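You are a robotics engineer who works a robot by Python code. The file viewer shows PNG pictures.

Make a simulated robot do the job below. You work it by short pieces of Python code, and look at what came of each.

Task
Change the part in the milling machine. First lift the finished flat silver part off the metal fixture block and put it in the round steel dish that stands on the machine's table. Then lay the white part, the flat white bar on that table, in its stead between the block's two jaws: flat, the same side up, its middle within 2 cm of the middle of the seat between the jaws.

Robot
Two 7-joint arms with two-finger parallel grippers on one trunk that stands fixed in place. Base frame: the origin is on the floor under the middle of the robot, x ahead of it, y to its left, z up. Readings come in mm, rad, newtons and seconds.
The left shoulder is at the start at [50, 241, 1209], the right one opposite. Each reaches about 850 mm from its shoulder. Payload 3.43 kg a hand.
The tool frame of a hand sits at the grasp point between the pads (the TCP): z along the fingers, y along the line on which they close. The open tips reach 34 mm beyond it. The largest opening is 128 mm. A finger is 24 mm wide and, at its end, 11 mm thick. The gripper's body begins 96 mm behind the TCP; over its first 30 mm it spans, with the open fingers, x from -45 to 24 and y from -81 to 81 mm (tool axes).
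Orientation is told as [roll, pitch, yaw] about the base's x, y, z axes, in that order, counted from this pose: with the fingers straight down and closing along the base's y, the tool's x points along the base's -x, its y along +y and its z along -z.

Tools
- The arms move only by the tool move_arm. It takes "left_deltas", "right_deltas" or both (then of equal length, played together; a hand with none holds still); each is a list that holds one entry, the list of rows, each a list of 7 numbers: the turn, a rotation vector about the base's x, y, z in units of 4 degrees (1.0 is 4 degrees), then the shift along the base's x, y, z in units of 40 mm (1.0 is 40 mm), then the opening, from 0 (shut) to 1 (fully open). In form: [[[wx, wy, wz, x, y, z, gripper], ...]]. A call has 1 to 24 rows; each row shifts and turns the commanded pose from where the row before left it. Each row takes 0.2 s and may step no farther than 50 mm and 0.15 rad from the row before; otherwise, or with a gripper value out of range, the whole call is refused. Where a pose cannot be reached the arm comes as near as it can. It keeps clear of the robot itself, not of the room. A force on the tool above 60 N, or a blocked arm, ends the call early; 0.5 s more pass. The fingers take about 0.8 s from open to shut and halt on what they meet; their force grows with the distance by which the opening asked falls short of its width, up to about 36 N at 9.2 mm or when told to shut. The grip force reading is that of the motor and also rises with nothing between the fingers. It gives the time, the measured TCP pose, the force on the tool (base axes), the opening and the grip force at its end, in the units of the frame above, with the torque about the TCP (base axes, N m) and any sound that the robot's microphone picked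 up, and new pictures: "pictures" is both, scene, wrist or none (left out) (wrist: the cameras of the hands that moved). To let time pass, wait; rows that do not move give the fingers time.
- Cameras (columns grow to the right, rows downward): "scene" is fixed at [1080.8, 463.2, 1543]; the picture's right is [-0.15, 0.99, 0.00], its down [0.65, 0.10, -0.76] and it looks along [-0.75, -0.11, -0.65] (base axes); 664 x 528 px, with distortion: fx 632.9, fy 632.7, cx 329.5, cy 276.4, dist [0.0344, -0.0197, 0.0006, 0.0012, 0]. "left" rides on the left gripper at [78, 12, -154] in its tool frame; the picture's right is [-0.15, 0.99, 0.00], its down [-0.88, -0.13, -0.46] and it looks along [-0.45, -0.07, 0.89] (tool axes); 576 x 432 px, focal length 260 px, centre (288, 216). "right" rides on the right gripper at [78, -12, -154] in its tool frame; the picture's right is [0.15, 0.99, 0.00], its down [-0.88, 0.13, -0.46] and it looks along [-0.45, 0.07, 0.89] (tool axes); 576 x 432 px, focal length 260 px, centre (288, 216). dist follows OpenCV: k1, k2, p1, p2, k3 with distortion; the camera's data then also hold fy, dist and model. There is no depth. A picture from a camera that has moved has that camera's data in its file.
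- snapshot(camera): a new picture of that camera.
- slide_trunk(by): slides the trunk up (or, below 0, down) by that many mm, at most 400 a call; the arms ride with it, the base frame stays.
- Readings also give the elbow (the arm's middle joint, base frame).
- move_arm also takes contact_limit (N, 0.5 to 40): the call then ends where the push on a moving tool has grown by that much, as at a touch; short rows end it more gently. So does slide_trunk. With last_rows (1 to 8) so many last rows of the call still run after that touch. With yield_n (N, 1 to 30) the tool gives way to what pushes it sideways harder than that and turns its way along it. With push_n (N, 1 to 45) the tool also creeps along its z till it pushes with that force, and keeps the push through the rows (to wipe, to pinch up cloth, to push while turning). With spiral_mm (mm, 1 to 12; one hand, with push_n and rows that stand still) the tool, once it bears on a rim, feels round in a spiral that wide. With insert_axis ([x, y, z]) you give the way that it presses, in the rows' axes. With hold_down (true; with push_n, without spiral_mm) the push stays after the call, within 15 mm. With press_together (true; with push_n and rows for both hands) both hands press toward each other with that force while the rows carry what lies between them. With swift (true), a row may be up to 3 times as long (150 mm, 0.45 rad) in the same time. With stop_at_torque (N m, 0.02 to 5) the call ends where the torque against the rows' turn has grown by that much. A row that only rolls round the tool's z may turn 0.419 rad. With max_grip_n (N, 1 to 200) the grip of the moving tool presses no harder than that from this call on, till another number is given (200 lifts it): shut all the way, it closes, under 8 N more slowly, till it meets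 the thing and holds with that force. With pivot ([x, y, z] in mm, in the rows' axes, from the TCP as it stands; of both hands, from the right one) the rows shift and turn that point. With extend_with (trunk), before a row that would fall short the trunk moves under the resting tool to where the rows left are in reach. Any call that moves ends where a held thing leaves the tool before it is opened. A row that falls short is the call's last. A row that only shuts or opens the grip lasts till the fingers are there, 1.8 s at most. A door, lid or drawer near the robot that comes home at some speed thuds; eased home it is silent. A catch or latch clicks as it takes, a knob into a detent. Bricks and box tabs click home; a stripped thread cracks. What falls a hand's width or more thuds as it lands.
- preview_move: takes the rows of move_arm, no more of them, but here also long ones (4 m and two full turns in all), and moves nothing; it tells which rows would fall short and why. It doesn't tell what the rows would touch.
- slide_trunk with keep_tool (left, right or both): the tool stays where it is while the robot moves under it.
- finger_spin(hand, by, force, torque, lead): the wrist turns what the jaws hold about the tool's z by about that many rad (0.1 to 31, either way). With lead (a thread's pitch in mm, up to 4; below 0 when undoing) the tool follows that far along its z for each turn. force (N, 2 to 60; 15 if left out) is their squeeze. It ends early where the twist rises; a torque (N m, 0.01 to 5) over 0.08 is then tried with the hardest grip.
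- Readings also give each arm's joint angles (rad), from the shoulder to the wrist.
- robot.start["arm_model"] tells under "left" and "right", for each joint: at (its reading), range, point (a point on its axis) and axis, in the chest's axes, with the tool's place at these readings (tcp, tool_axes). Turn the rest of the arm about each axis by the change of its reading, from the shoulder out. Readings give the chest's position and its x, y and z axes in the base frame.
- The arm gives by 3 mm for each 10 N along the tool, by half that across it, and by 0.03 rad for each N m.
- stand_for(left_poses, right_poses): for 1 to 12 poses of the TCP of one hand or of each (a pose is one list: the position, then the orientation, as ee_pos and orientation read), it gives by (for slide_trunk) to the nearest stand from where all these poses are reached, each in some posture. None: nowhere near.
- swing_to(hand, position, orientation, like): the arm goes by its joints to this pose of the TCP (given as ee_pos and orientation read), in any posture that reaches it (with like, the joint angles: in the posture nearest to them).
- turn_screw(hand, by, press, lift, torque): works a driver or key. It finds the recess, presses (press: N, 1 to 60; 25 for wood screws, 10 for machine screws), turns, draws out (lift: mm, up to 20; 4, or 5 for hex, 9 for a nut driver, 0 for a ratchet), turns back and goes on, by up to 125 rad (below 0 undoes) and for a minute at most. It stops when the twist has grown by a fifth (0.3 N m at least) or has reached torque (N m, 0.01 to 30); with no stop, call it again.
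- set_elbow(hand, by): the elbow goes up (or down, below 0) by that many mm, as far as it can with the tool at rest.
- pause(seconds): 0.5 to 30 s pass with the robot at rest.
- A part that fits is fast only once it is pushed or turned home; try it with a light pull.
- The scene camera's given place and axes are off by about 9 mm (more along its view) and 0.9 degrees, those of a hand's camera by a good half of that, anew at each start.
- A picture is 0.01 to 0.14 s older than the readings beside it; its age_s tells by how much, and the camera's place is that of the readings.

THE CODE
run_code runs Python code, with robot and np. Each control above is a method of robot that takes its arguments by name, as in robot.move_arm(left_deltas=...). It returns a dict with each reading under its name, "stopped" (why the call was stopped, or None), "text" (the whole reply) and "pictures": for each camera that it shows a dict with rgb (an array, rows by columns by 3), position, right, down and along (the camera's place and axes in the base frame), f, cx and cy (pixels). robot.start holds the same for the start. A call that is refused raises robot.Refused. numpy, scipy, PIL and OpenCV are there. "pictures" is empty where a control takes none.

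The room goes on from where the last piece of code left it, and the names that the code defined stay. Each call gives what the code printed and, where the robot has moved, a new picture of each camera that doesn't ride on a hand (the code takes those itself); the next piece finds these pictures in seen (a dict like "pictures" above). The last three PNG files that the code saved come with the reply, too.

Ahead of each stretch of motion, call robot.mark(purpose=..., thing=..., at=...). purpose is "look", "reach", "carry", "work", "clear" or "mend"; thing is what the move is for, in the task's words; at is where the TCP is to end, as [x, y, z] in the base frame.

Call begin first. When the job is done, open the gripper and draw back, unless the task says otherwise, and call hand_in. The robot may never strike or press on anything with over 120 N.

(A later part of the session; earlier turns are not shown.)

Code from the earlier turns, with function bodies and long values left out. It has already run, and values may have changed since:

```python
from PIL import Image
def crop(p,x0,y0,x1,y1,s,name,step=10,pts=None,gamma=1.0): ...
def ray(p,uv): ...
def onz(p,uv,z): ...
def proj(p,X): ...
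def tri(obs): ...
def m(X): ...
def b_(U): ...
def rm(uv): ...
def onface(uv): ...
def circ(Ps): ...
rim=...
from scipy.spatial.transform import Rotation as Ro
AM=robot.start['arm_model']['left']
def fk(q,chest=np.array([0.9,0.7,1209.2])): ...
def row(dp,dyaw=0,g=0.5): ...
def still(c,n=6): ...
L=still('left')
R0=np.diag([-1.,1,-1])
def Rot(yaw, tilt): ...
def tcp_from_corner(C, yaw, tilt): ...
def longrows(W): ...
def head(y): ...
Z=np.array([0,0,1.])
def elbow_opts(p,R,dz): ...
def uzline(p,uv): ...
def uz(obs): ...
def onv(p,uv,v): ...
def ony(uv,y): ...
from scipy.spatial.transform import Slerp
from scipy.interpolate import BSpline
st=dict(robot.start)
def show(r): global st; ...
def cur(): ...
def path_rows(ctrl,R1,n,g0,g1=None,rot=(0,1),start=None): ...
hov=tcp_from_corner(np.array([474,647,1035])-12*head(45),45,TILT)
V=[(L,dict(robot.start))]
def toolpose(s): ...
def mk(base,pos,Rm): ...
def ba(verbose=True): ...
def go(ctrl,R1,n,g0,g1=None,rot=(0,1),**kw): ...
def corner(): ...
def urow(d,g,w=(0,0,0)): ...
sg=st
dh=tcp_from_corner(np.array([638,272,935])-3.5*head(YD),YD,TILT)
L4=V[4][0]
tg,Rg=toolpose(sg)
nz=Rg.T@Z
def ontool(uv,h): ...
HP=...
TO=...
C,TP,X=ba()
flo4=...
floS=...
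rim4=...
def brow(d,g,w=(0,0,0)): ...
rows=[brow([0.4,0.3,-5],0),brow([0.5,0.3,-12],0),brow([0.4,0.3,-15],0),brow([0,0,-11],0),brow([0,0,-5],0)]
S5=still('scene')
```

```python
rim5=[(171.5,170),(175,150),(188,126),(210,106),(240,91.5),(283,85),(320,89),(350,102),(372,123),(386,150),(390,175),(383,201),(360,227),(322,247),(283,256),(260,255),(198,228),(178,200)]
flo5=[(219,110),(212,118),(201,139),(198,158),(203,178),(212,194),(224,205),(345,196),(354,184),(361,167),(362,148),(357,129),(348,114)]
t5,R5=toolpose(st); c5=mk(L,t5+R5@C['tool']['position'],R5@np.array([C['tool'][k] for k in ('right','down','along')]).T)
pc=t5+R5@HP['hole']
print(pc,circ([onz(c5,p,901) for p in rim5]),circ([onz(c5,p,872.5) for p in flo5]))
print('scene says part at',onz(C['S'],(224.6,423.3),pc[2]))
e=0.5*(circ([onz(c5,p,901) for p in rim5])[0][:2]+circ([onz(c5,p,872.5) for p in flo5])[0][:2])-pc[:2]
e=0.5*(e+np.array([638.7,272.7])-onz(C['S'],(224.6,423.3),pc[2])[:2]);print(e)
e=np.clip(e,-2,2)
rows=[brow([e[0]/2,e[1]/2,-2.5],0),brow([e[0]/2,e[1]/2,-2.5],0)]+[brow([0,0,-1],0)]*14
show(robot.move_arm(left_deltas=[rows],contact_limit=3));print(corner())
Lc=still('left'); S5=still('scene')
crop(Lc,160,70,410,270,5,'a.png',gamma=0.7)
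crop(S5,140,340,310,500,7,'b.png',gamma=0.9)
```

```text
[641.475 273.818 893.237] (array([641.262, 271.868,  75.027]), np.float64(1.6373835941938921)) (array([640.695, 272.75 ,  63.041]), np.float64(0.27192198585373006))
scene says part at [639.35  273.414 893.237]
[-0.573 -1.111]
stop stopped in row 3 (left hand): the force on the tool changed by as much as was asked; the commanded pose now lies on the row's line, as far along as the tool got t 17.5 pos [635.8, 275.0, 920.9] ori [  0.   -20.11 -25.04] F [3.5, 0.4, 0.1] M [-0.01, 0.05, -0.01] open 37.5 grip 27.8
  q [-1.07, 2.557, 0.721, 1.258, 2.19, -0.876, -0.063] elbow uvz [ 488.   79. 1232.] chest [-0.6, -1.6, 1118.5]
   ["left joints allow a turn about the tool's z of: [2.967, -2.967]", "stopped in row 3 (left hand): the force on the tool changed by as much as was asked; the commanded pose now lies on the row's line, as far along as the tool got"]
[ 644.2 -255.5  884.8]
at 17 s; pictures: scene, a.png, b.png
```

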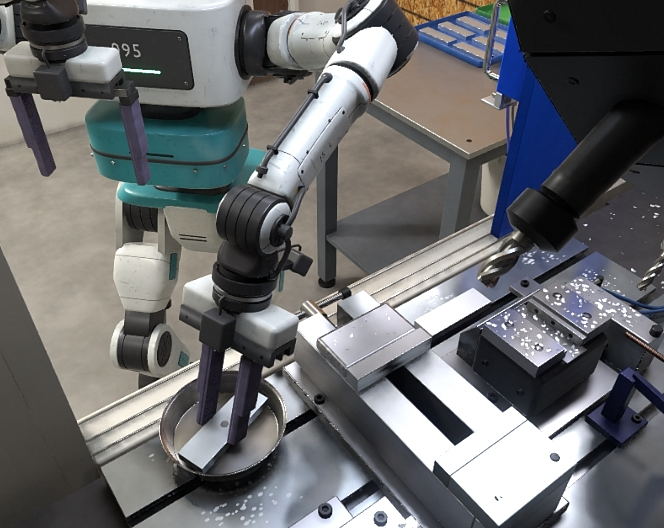

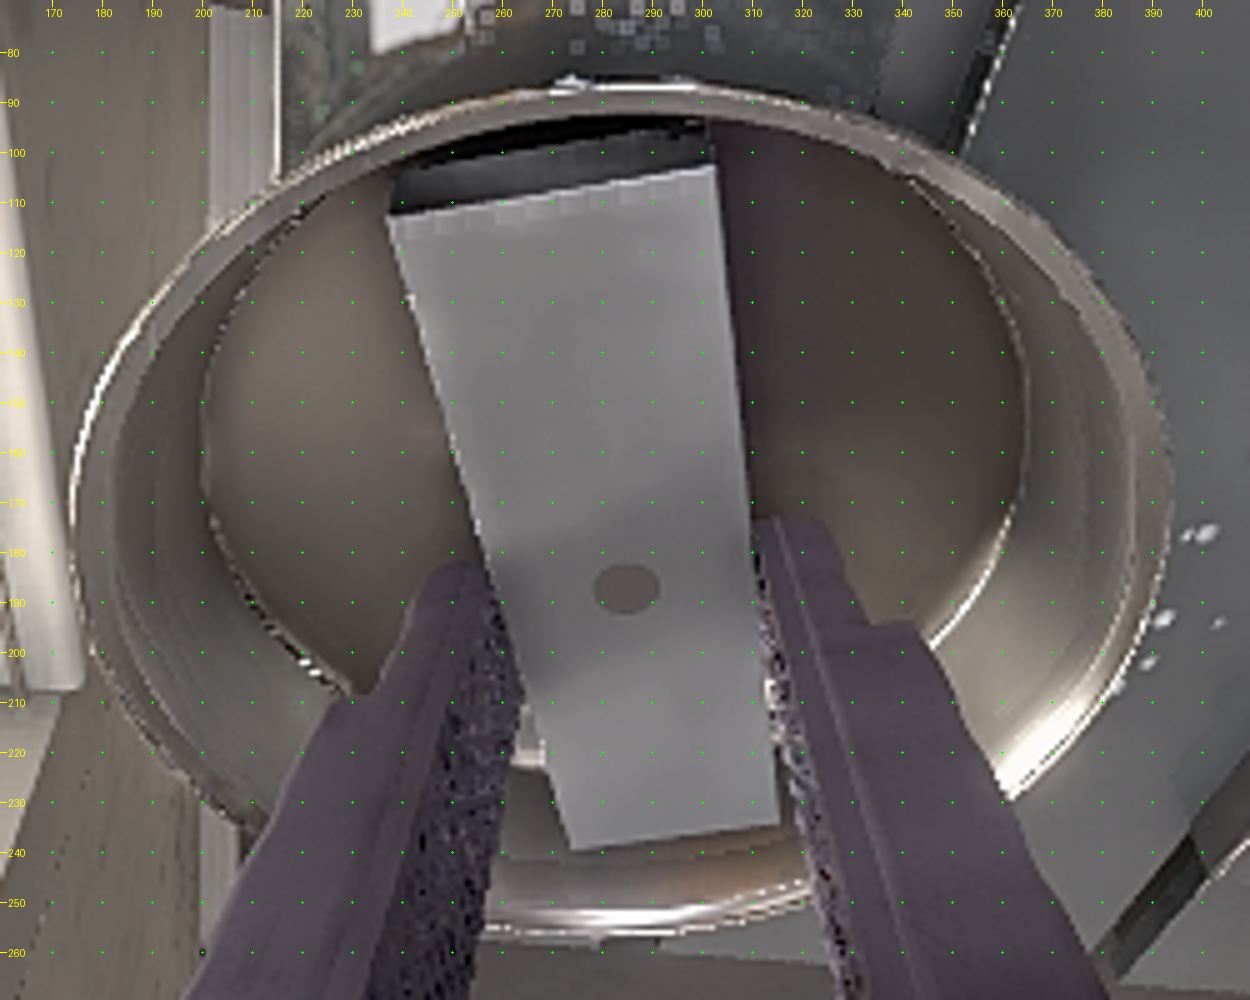

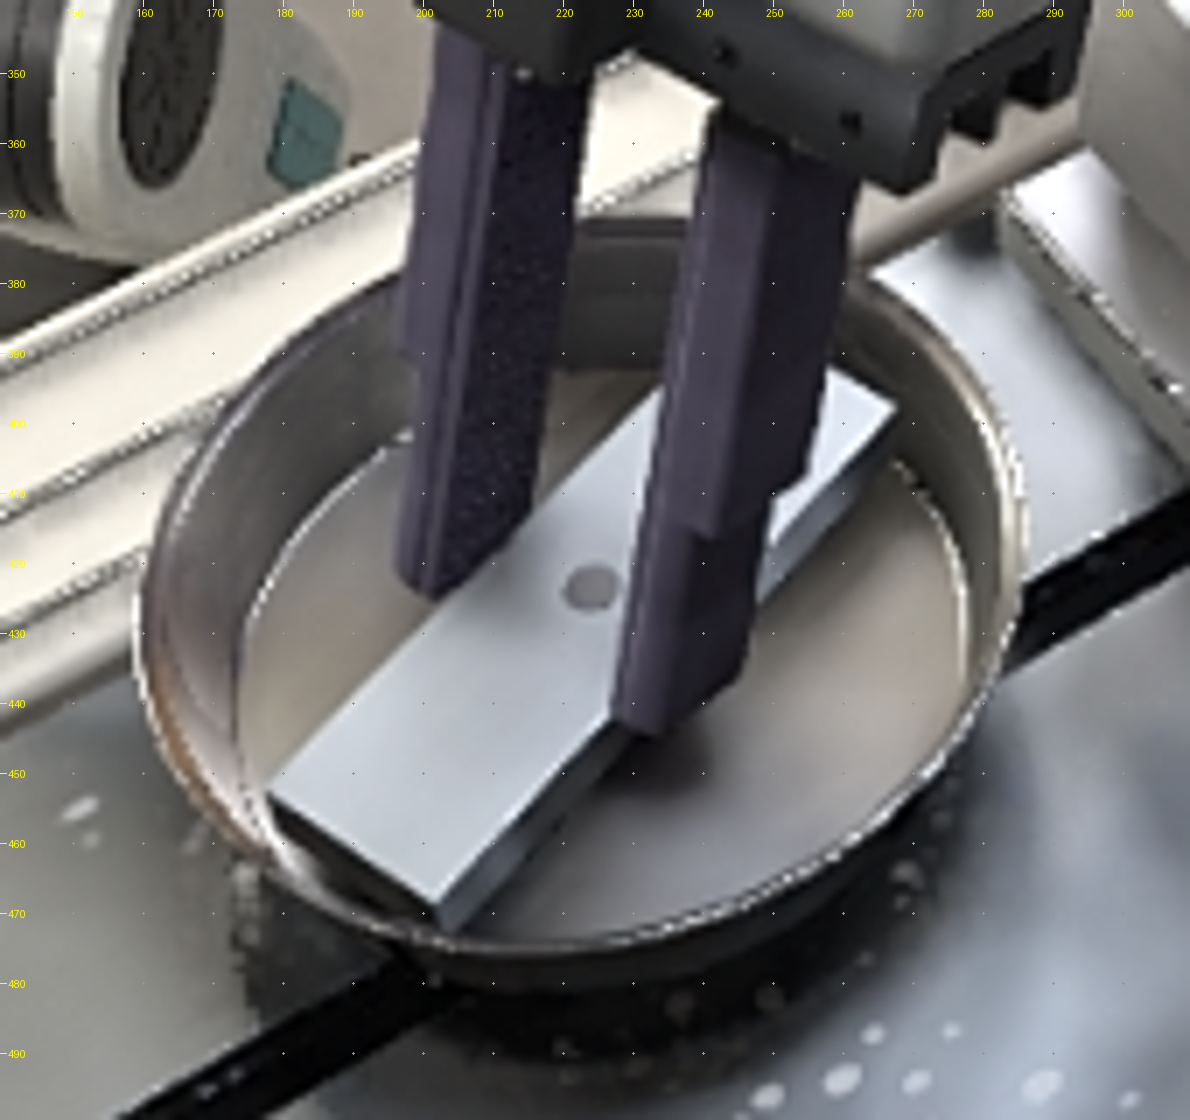

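```python
rows=[brow([0.9,-0.1,-0.5],0),brow([0.6,-0.1,-0.9],0),brow([0.4,0,-0.9],0)]+[brow([0.1,0,-0.9],0)]*8
show(robot.move_arm(left_deltas=[rows],contact_limit=4));print(corner())
Lc=still('left'); S5=still('scene')
crop(Lc,160,70,410,270,5,'a.png',gamma=0.7)
crop(S5,140,340,310,500,7,'b.png',gamma=0.9)
```

```text
stop stopped in row 4 (left hand): the force on the tool changed by as much as was asked; the commanded pose now lies on the row's line, as far along as the tool got t 18.9 pos [635.8, 275.1, 920.8] ori [ -0.11 -20.11 -25.04] F [1.2, 0.8, 0.0] M [0.04, -0.02, 0.0] open 37.5 grip 27.2
  q [-1.072, 2.557, 0.723, 1.257, 2.19, -0.876, -0.063] elbow uvz [ 492.   78. 1236.] chest [-0.8, -1.6, 1118.5]
   ["left joints allow a turn about the tool's z of: [2.967, -2.967]", "stopped in row 4 (left hand): the force on the tool changed by as much as was asked; the commanded pose now lies on the row's line, as far along as the tool got"]
[ 644.2 -255.5  884.7]
at 19 s; pictures: scene, a.png, b.png
```

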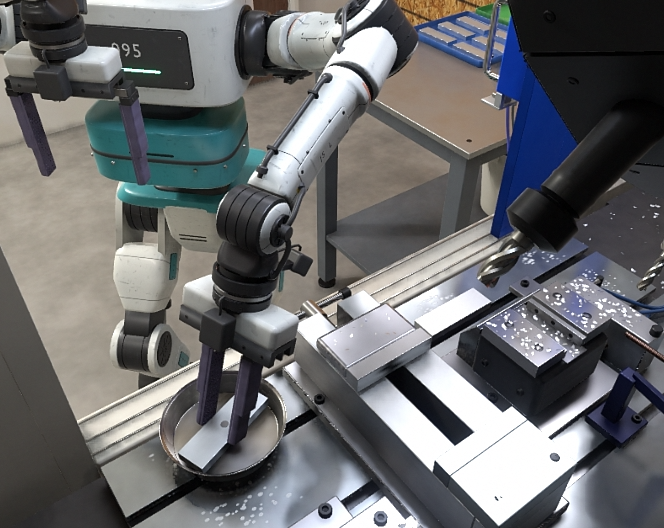

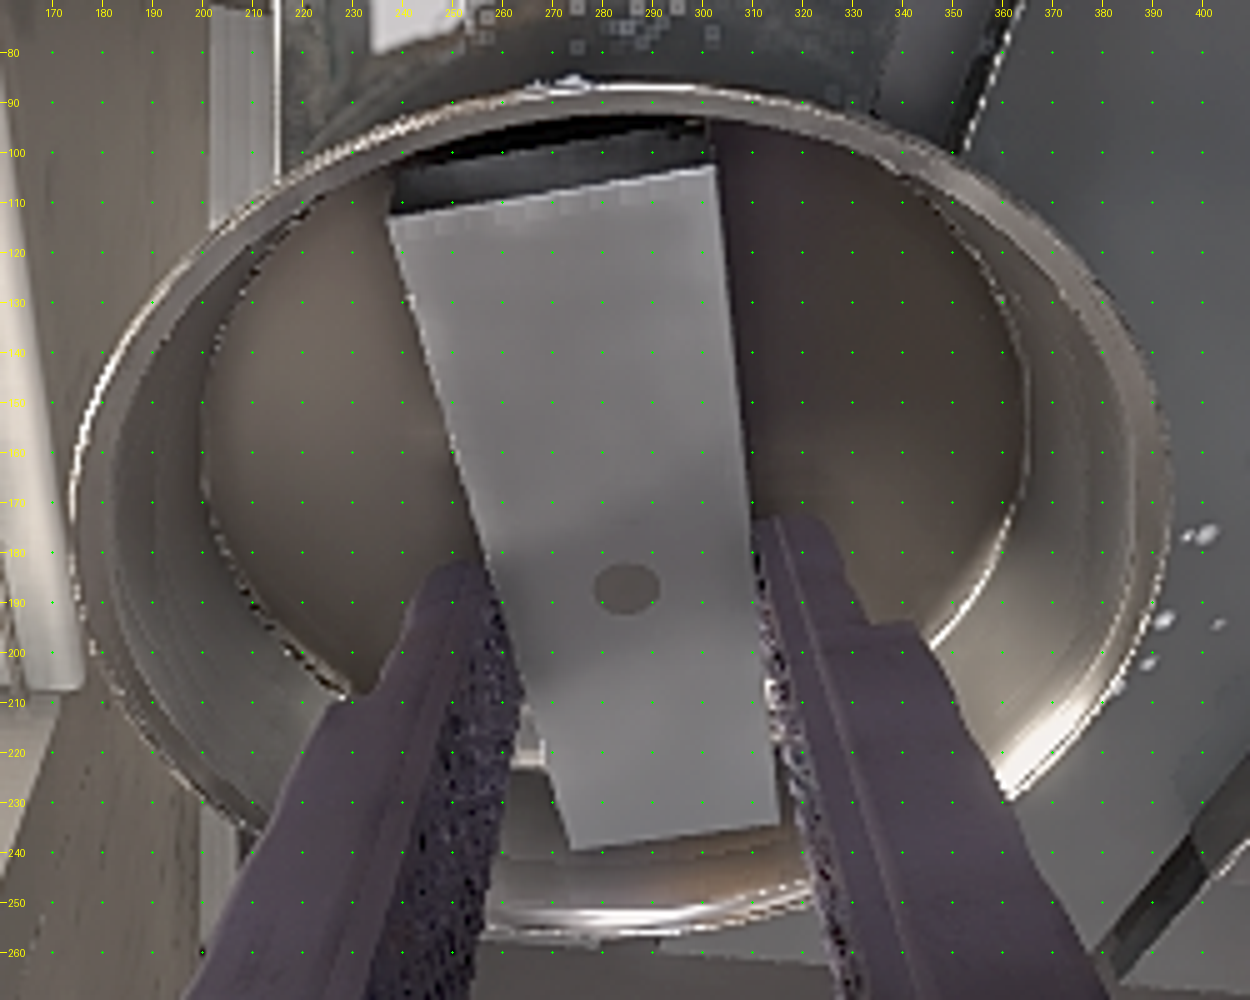

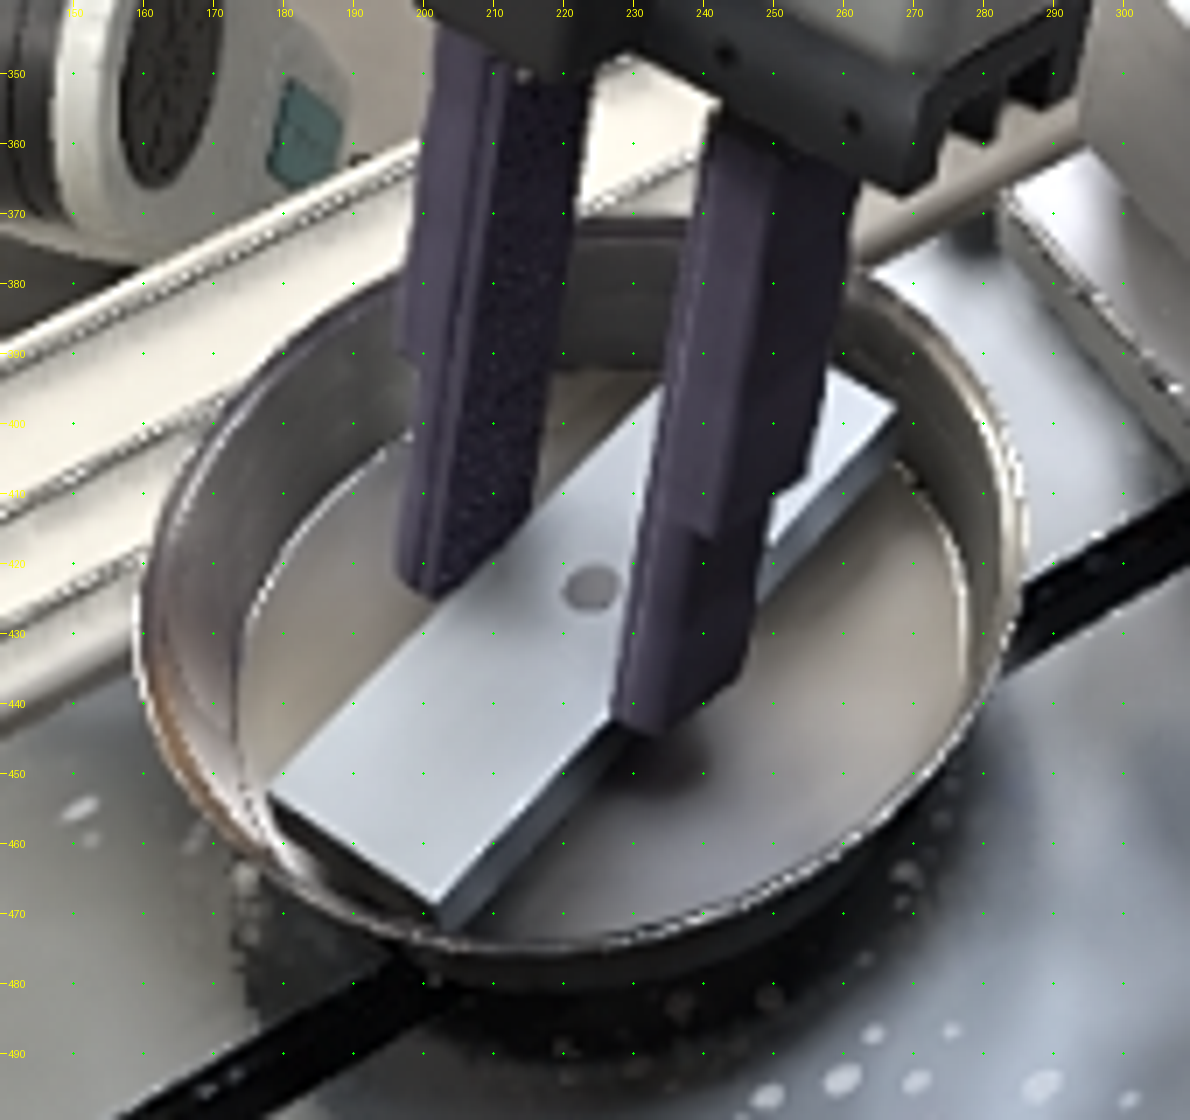

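```python
p0,_=cur()
robot.mark(purpose='clear',thing='finished flat silver part',at=list(map(float,p0+[-6,3,45])))
show(robot.move_arm(left_deltas=[[brow([0,0,0],0.41),brow([0,0,6],0.41),brow([-2,1,17],0.41),brow([-4,2,22],0.41)]]));print(corner())
Lc=still('left'); S5=still('scene')
crop(Lc,160,40,410,240,5,'a.png',gamma=0.7)
crop(S5,140,340,310,500,7,'b.png',gamma=0.9)
CH=np.array([0,0,1118.5]);lo,hi=np.array(AM['range']).T
def sim(q,p1,R1,n=40):
    q=np.array(q,float);p0,Rm,_=fk(q,CH);Ra=Ro.from_matrix(Rm);Rb=Ro.from_matrix(R1.as_matrix()@R0);sl=Slerp([0,1],Ro.concatenate([Ra,Rb]));E=[]
    for a in np.linspace(0,1,n+1)[1:]:
        p=p0+a*(p1-p0);Rt=sl(a).as_matrix()
        for it in range(4):
            def e(q):
                t,Rm,_=fk(q,CH);return np.r_[(p-t)/1000,Ro.from_matrix(Rt@Rm.T).as_rotvec()]
            e0=e(q);J=np.array([(e0-e(q+1e-5*np.eye(7)[i]))/1e-5 for i in range(7)]).T
            q=np.clip(q+np.linalg.pinv(J)@e0,lo,hi)
        E.append(m(fk(q,CH)[2][3]))
    return q,np.array(E)
q,E=sim(AM['at'],hov,Rot(45,20));print('check fixture',q,E[-1])
q,E=sim([-0.401,2.114,0.202,1.199,1.925,-1.243,0.611],dh,Rot(-25,20));print('check dish',q,E[-1])
for tl in (0,5,10):
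    q,E=sim(st['left_joint angles'],tcp_from_corner(b_([640,-200,1010]),-30,18),Rot(-30,18))
    q,E=sim(q,tcp_from_corner(b_([653,124,1000]),-45,tl),Rot(-45,tl));print(tl,q,E[-1])
    q,E=sim(q,tcp_from_corner(b_([653,124,868]),-45,tl),Rot(-45,tl));print(tl,q,E[-1])
    q,E=sim(q,tcp_from_corner(b_([653,124,1000]),-45,tl),Rot(-45,tl))
    q,E=sim(q,tcp_from_corner(b_([790,117,1000]),45,tl),Rot(45,tl));print(tl,q,E[-1],E[:,1].max())
```

```text
stop None t 20.5 pos [629.9, 277.8, 968.0] ori [ -0.11 -20.11 -25.04] F [0.4, -0.4, -0.4] M [0.02, 0.01, -0.03] open 52.4 grip 0.0
  q [-0.986, 2.539, 0.742, 1.262, 2.206, -0.97, -0.07] elbow uvz [ 480.   91. 1248.] chest [-0.9, -1.6, 1118.5]
   ["left joints allow a turn about the tool's z of: [2.967, -2.967]"]
[ 641.9 -249.4  931.9]
check fixture [-0.305  2.127  0.181  1.215  1.929 -1.315  0.599] [ 439.275  271.414 1271.575]
check dish [-1.002  2.553  0.769  1.233  2.2   -0.994 -0.066] [ 483.042   85.125 1249.482]
0 [-0.263  1.832  0.482  1.505  1.814 -1.791 -0.728] [ 444.352  316.819 1199.729]
0 [-0.396  1.672  0.367  1.627  1.663 -1.535 -0.693] [ 446.074  330.01  1146.894]
0 [-1.152  2.566  0.61   0.035  2.346 -2.007 -0.371] [ 495.117   71.064 1211.839] 314.7042241021841
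5 [-0.216  1.743  0.52   1.508  1.79  -1.814 -0.744] [ 442.095  328.356 1176.33 ]
5 [-0.309  1.535  0.403  1.63   1.601 -1.602 -0.736] [ 436.805  342.683 1109.907]
5 [-0.867  2.225  0.536  0.629  2.129 -1.575  0.305] [ 489.282  190.885 1232.734] 327.01421301885637
10 [-0.182  1.655  0.573  1.508  1.764 -1.841 -0.762] [ 440.003  336.553 1151.57 ]
10 [-0.267  1.407  0.483  1.627  1.548 -1.667 -0.786] [ 427.538  348.109 1073.929]
10 [-0.714  2.129  0.528  0.877  1.978 -1.483  0.441] [ 477.165  228.255 1237.697] 335.88279314760064
at 21 s; pictures: scene, a.png, b.png
```

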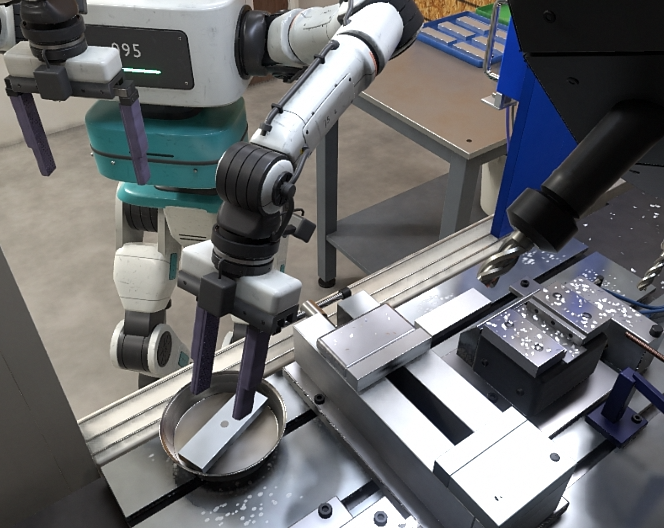

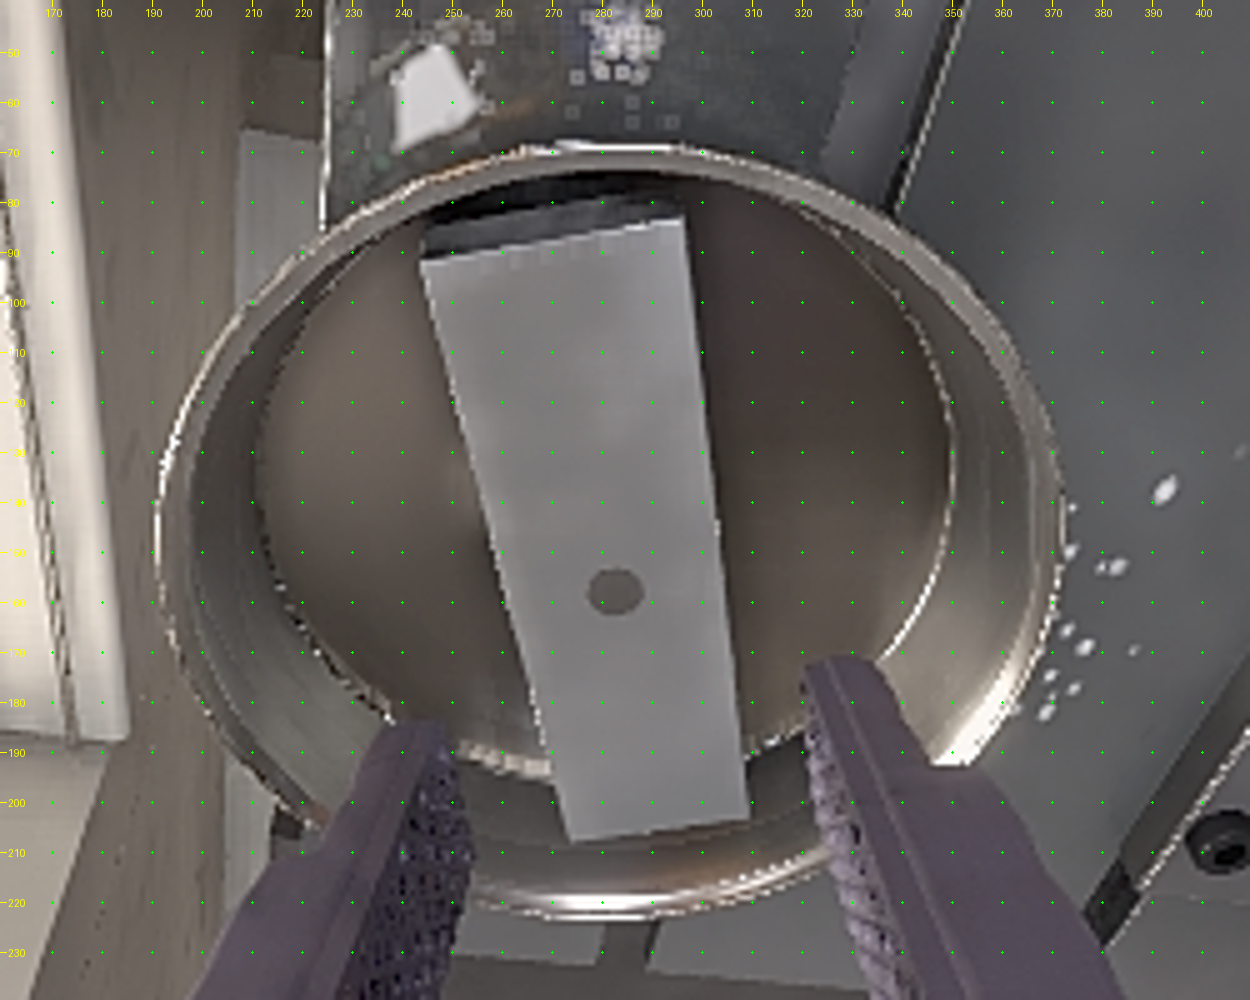

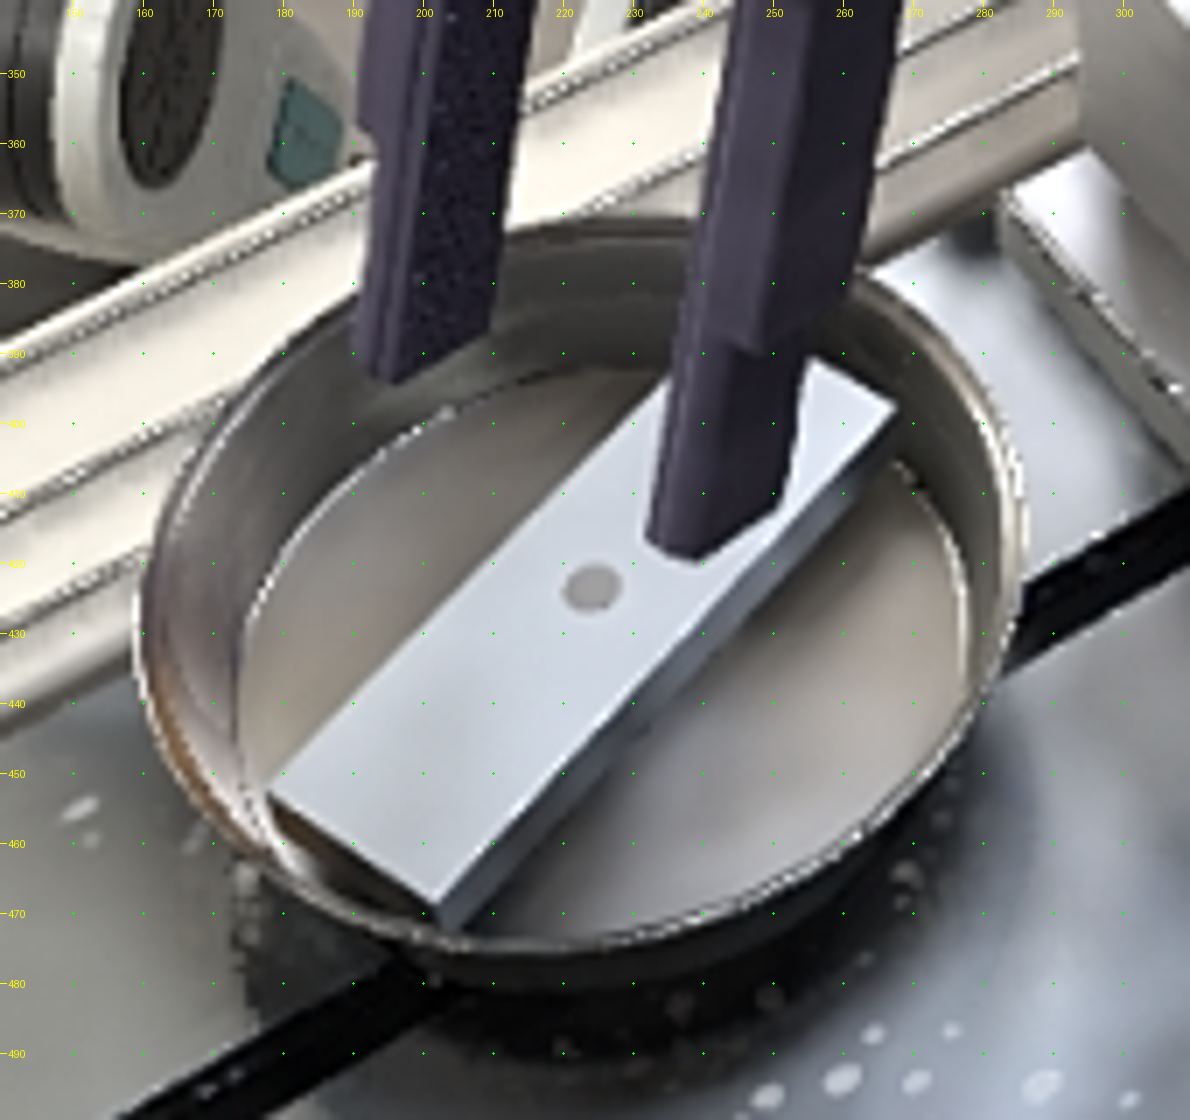

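```python
for dz in (0,90):
  CH=np.array([0,0,1118.5+dz])
  for yw in (-45,135):
    for tl in (0,6,12):
        q,E=sim(st['left_joint angles'],tcp_from_corner(b_([640,-200,1010]),-25 if yw<0 else -10,18),Rot(-25 if yw<0 else -10,18),n=10)
        q,E1=sim(q,tcp_from_corner(b_([653,116,1000]),yw,tl),Rot(yw,tl),n=25)
        q,E2=sim(q,tcp_from_corner(b_([653,116+(8 if yw<0 else -8),868]),yw,tl),Rot(yw,tl),n=10);qb=q
        q,E3=sim(q,tcp_from_corner(b_([653,116,1000]),yw,tl),Rot(yw,tl),n=10)
        q,E4=sim(q,tcp_from_corner(b_([790,117,990]),45,tl),Rot(45,tl),n=20)
        print(dz,yw,tl,'hover',E1[-1].round(),'bar',E2[-1].round(),qb.round(2),'fix',E4[-1].round(),q.round(2))
CH=np.array([0,0,1118.5])
crop(S5,300,0,540,140,5,'a.png',gamma=0.7,pts=[proj(C['S'],st['left_elbow'])])
for v in (370,400): print(v,'blue box',onv(C['S'],(496,90),v),onv(C['S'],(519,101),v),'handle',onv(C['S'],(486,70),v),onv(C['S'],(497,3),v),'bracket',onv(C['S'],(481,99),v))
sz=uz([(C['S'],(480,238.5)),(C[0],(369,0))]);print(sz,m(onz(C['S'],(490,233),sz[1])))
```

```text
0 -45 0 hover [ 445.  312. 1208.] bar [ 446.  330. 1148.] [-0.38  1.68  0.35  1.63  1.67 -1.53 -0.69] fix [ 505.  118. 1200.] [-1.15  2.41  0.59  0.03  2.34 -1.79  0.04]
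0 -45 6 hover [ 442.  327. 1180.] bar [ 435.  344. 1101.] [-0.27  1.5   0.4   1.63  1.59 -1.62 -0.75] fix [ 486.  202. 1234.] [-0.83  2.2   0.5   0.72  2.12 -1.52  0.34]
0 -45 12 hover [ 440.  337. 1150.] bar [ 424.  348. 1059.] [-0.24  1.36  0.5   1.62  1.53 -1.7  -0.81] fix [ 473.  242. 1236.] [-0.66  2.09  0.49  0.98  1.94 -1.42  0.49]
0 135 0 hover [ 393.  266. 1329.] bar [ 434.  260. 1289.] [-0.3   2.22 -0.3   1.63  2.28 -1.    2.2 ] fix [ 506.  121. 1197.] [-1.15  2.4   0.42  0.04  2.5  -1.78  0.04]
0 135 6 hover [ 396.  240. 1340.] bar [ 440.  228. 1300.] [-0.41  2.32 -0.25  1.62  2.29 -1.01  2.25] fix [ 483.  192. 1247.] [-0.78  2.26  0.29  0.72  2.3  -1.47  0.3 ]
0 135 12 hover [ 400.  212. 1348.] bar [ 445.  195. 1307.] [-0.51  2.41 -0.21  1.6   2.3  -1.03  2.3 ] fix [ 465.  226. 1264.] [-0.58  2.21  0.19  0.98  2.18 -1.31  0.43]
90 -45 0 hover [ 447.  323. 1263.] bar [ 458.  313. 1246.] [-0.64  1.75  0.27  1.6   1.72 -1.19 -0.7 ] fix [ 507.  171. 1277.] [-1.13  2.24  0.49  0.54  2.33 -1.47  0.23]
90 -45 6 hover [ 440.  339. 1220.] bar [ 439.  341. 1204.] [-0.39  1.57  0.17  1.6   1.64 -1.27 -0.77] fix [ 492.  215. 1299.] [-0.91  2.13  0.44  0.87  2.14 -1.3   0.4 ]
90 -45 12 hover [ 432.  346. 1182.] bar [ 415.  352. 1133.] [-0.32  1.31  0.35  1.6   1.48 -1.46 -0.86] fix [ 480.  251. 1299.] [-0.76  2.02  0.43  1.09  1.93 -1.22  0.56]
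90 135 0 hover [ 415.  249. 1408.] bar [ 467.  228. 1348.] [-0.6   2.22 -0.26  1.6   2.34 -0.75  2.16] fix [ 506.  166. 1282.] [-1.11  2.26  0.36  0.54  2.45 -1.45  0.21]
90 135 6 hover [ 420.  220. 1417.] bar [ 473.  192. 1357.] [-0.69  2.32 -0.23  1.59  2.35 -0.76  2.24] fix [ 491.  204. 1312.] [-0.87  2.19  0.26  0.87  2.3  -1.25  0.36]
90 135 12 hover [ 425.  190. 1422.] bar [ 477.  158. 1359.] [-0.78  2.42 -0.2   1.57  2.35 -0.79  2.3 ] fix [ 476.  230. 1328.] [-0.69  2.15  0.15  1.09  2.17 -1.1   0.49]
370 blue box [ 455.211  370.    1072.897] [ 503.745  370.    1072.663] handle [ 427.659  370.    1096.922] [ 426.037  370.    1201.124] bracket [ 427.894  370.    1046.767]
400 blue box [ 431.509  400.    1055.862] [ 481.868  400.    1055.619] handle [ 402.92  400.   1080.79] [ 401.238  400.    1188.911] bracket [ 403.164  400.    1028.748]
[495.056 799.421] [494.187 382.448 799.421]
at 21 s; pictures: a.png
```

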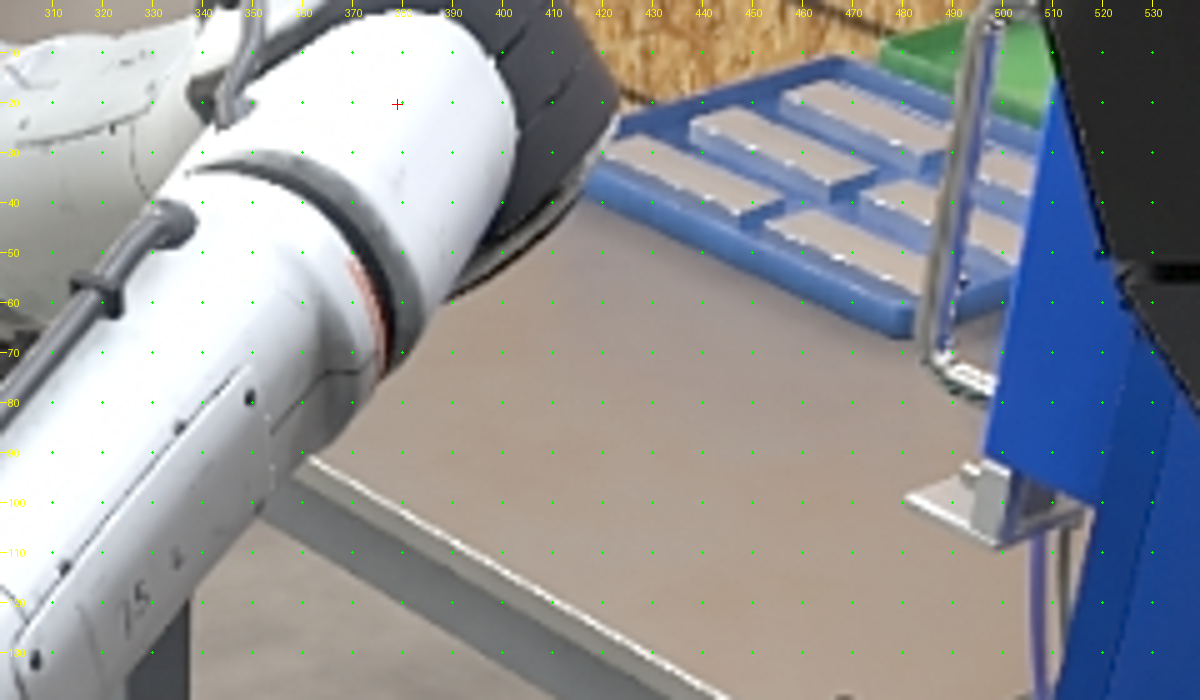

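```python
def path_rows(ctrl,R1,n,g0,g1=None,rot=(0,1),start=None):
    p0,Rc=cur() if start is None else start
    Cc=np.array([p0,*ctrl],float);k=min(2,len(Cc)-1)
    t=np.r_[[0]*k,np.linspace(0,1,len(Cc)-k+1),[1]*k]
    Xs=BSpline(t,Cc,k)(np.linspace(0,1,400));s=np.r_[0,np.cumsum(np.linalg.norm(np.diff(Xs,axis=0),axis=1))];s/=s[-1]
    i=np.arange(n)+0.5;v=np.minimum(1,np.minimum(i+0.3,n-i+0.3)/min(3.5,n/2));a=np.r_[0,np.cumsum(v)]/v.sum()
    Ps=np.array([np.interp(a,s,Xs[:,j]) for j in range(3)]).T
    b=np.clip((a-rot[0])/(rot[1]-rot[0]),0,1)
    w=np.degrees((R1*Rc.inv()).as_rotvec())/4
    g1=g0 if g1 is None else g1
    return [[*map(float,w*(b[j+1]-b[j])),*map(float,(Ps[j+1]-Ps[j])/40),float(g0+(g1-g0)*min(1,(j+1)/(0.7*n)))] for j in range(n)],Ps
def simrows(rows,extra=None):
    q=np.array(st['left_joint angles']);p,Rc=cur()
    for r in rows:
        p=p+40*np.array(r[3:6]);Rc=Ro.from_rotvec(np.radians(4*np.array(r[:3])))*Rc
        q,E=sim(q,p,Rc,n=2);Rt=Rc.as_matrix()@R0
        pts=np.array([m(p+Rt@np.array(x)) for x in (extra or [(sx*12,sy*42,34) for sx in (-1,1) for sy in (-1,1)])])
        print('min',pts.min(0).round(),'max',pts.max(0).round(),'elbow',E[-1].round(),q.round(2))
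T2=8
bh=tcp_from_corner(b_([653,106,905]),135,T2)
ctrl=[b_([636,-235,1040]),b_([640,-70,1042]),b_([650,100,1040]),bh]
rows,Ps=path_rows(ctrl,Rot(135,T2),24,0.41)
simrows(rows);print(robot.preview_move(left_deltas=[rows])['text'])
```

```text
min [ 602. -285.  937.] max [ 689. -233.  945.] elbow [ 481.   91. 1255.] [-0.97  2.54  0.73  1.27  2.21 -0.98 -0.03]
min [ 602. -284.  947.] max [ 688. -227.  956.] elbow [ 478.   94. 1263.] [-0.94  2.55  0.72  1.28  2.21 -0.99  0.04]
min [ 603. -280.  962.] max [ 687. -216.  972.] elbow [ 472.   98. 1275.] [-0.88  2.55  0.69  1.31  2.21 -1.    0.16]
min [ 605. -269.  979.] max [ 684. -199.  990.] elbow [ 464.  107. 1289.] [-0.81  2.55  0.65  1.34  2.21 -1.03  0.31]
min [ 607. -254.  991.] max [ 682. -178. 1003.] elbow [ 457.  119. 1301.] [-0.74  2.54  0.6   1.39  2.21 -1.04  0.45]
min [ 611. -235.  998.] max [ 679. -154. 1011.] elbow [ 450.  132. 1310.] [-0.67  2.53  0.55  1.44  2.2  -1.05  0.58]
min [ 616. -214. 1002.] max [ 676. -130. 1015.] elbow [ 444.  144. 1318.] [-0.61  2.51  0.5   1.49  2.19 -1.06  0.71]
min [ 621. -193. 1002.] max [ 672. -107. 1015.] elbow [ 438.  156. 1324.] [-0.56  2.5   0.44  1.53  2.19 -1.07  0.84]
min [ 627. -170. 1002.] max [ 668.  -84. 1016.] elbow [ 432.  166. 1329.] [-0.51  2.49  0.38  1.57  2.18 -1.08  0.96]
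min [ 633. -147. 1002.] max [ 664.  -62. 1016.] elbow [ 426.  176. 1333.] [-0.46  2.48  0.33  1.6   2.18 -1.09  1.07]
min [ 636. -124. 1002.] max [ 662.  -39. 1016.] elbow [ 421.  185. 1337.] [-0.41  2.47  0.27  1.63  2.18 -1.1   1.18]
min [ 631. -102. 1002.] max [ 669.  -15. 1015.] elbow [ 415.  194. 1340.] [-0.37  2.47  0.22  1.65  2.19 -1.12  1.28]
min [ 627.  -80. 1002.] max [ 674.    8. 1015.] elbow [ 410.  202. 1343.] [-0.33  2.46  0.16  1.66  2.2  -1.14  1.37]
min [ 623.  -56. 1002.] max [ 680.   30. 1014.] elbow [ 406.  209. 1345.] [-0.29  2.46  0.11  1.67  2.21 -1.15  1.46]
min [ 619.  -32. 1002.] max [ 684.   51. 1014.] elbow [ 401.  216. 1346.] [-0.26  2.46  0.05  1.67  2.22 -1.17  1.54]
min [ 616.   -8. 1001.] max [ 688.   71. 1012.] elbow [ 398.  222. 1347.] [-0.23  2.45 -0.01  1.66  2.23 -1.19  1.62]
min [614.  17. 997.] max [ 692.   91. 1007.] elbow [ 395.  227. 1347.] [-0.21  2.45 -0.06  1.66  2.25 -1.2   1.7 ]
min [612.  40. 988.] max [695. 107. 996.] elbow [ 396.  230. 1345.] [-0.2   2.44 -0.12  1.66  2.26 -1.2   1.79]
min [611.  61. 974.] max [696. 120. 981.] elbow [ 399.  231. 1342.] [-0.21  2.43 -0.17  1.65  2.27 -1.18  1.88]
min [610.  77. 956.] max [697. 127. 963.] elbow [ 405.  229. 1338.] [-0.24  2.42 -0.21  1.64  2.29 -1.16  1.97]
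min [610.  91. 937.] max [697. 131. 942.] elbow [ 413.  224. 1332.] [-0.29  2.42 -0.24  1.63  2.31 -1.13  2.07]
min [610.  99. 920.] max [696. 131. 925.] elbow [ 420.  220. 1327.] [-0.33  2.41 -0.25  1.62  2.33 -1.11  2.15]
min [611. 104. 910.] max [695. 130. 913.] elbow [ 425.  216. 1323.] [-0.36  2.4  -0.26  1.6   2.35 -1.1   2.2 ]
min [611. 106. 905.] max [695. 130. 908.] elbow [ 428.  215. 1321.] [-0.38  2.4  -0.26  1.6   2.36 -1.09  2.22]
every row is in reach
at 21 s; pictures: scene
```

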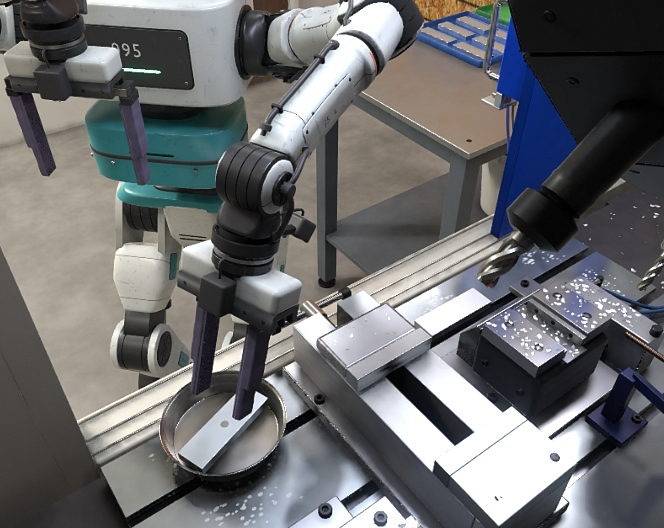

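```python
bg=tcp_from_corner(b_([653,106,868]),135,T2)
robot.mark(purpose='reach',thing='white part',at=list(map(float,bg)))
go(ctrl,Rot(135,T2),24,0.41)
V.append((still('left'),st)); S6=still('scene');print(len(V))
Image.fromarray(V[-1][0]['rgb']).resize((1152,864),Image.LANCZOS).save('a.png')
crop(V[-1][0],210,70,360,240,7,'b.png')
crop(S6,390,220,520,350,8,'c.png')
```

```text
stop None t 25.8 pos [382.1, 542.3, 940.2] ori [  0.06  -8.14 134.99] F [0.0, 0.4, -0.9] M [0.03, 0.01, -0.02] open 52.4 grip 0.2
  q [-0.323, 2.037, 0.068, 1.597, 1.929, -1.407, 2.433] elbow uvz [ 448.  284. 1246.] chest [-0.8, -1.6, 1118.4]
   ["left joints allow a turn about the tool's z of: [5.411, -0.873]"]
  corner uvz [653.6 106.2 904.8]
7
at 26 s; pictures: scene, a.png, b.png, c.png
```

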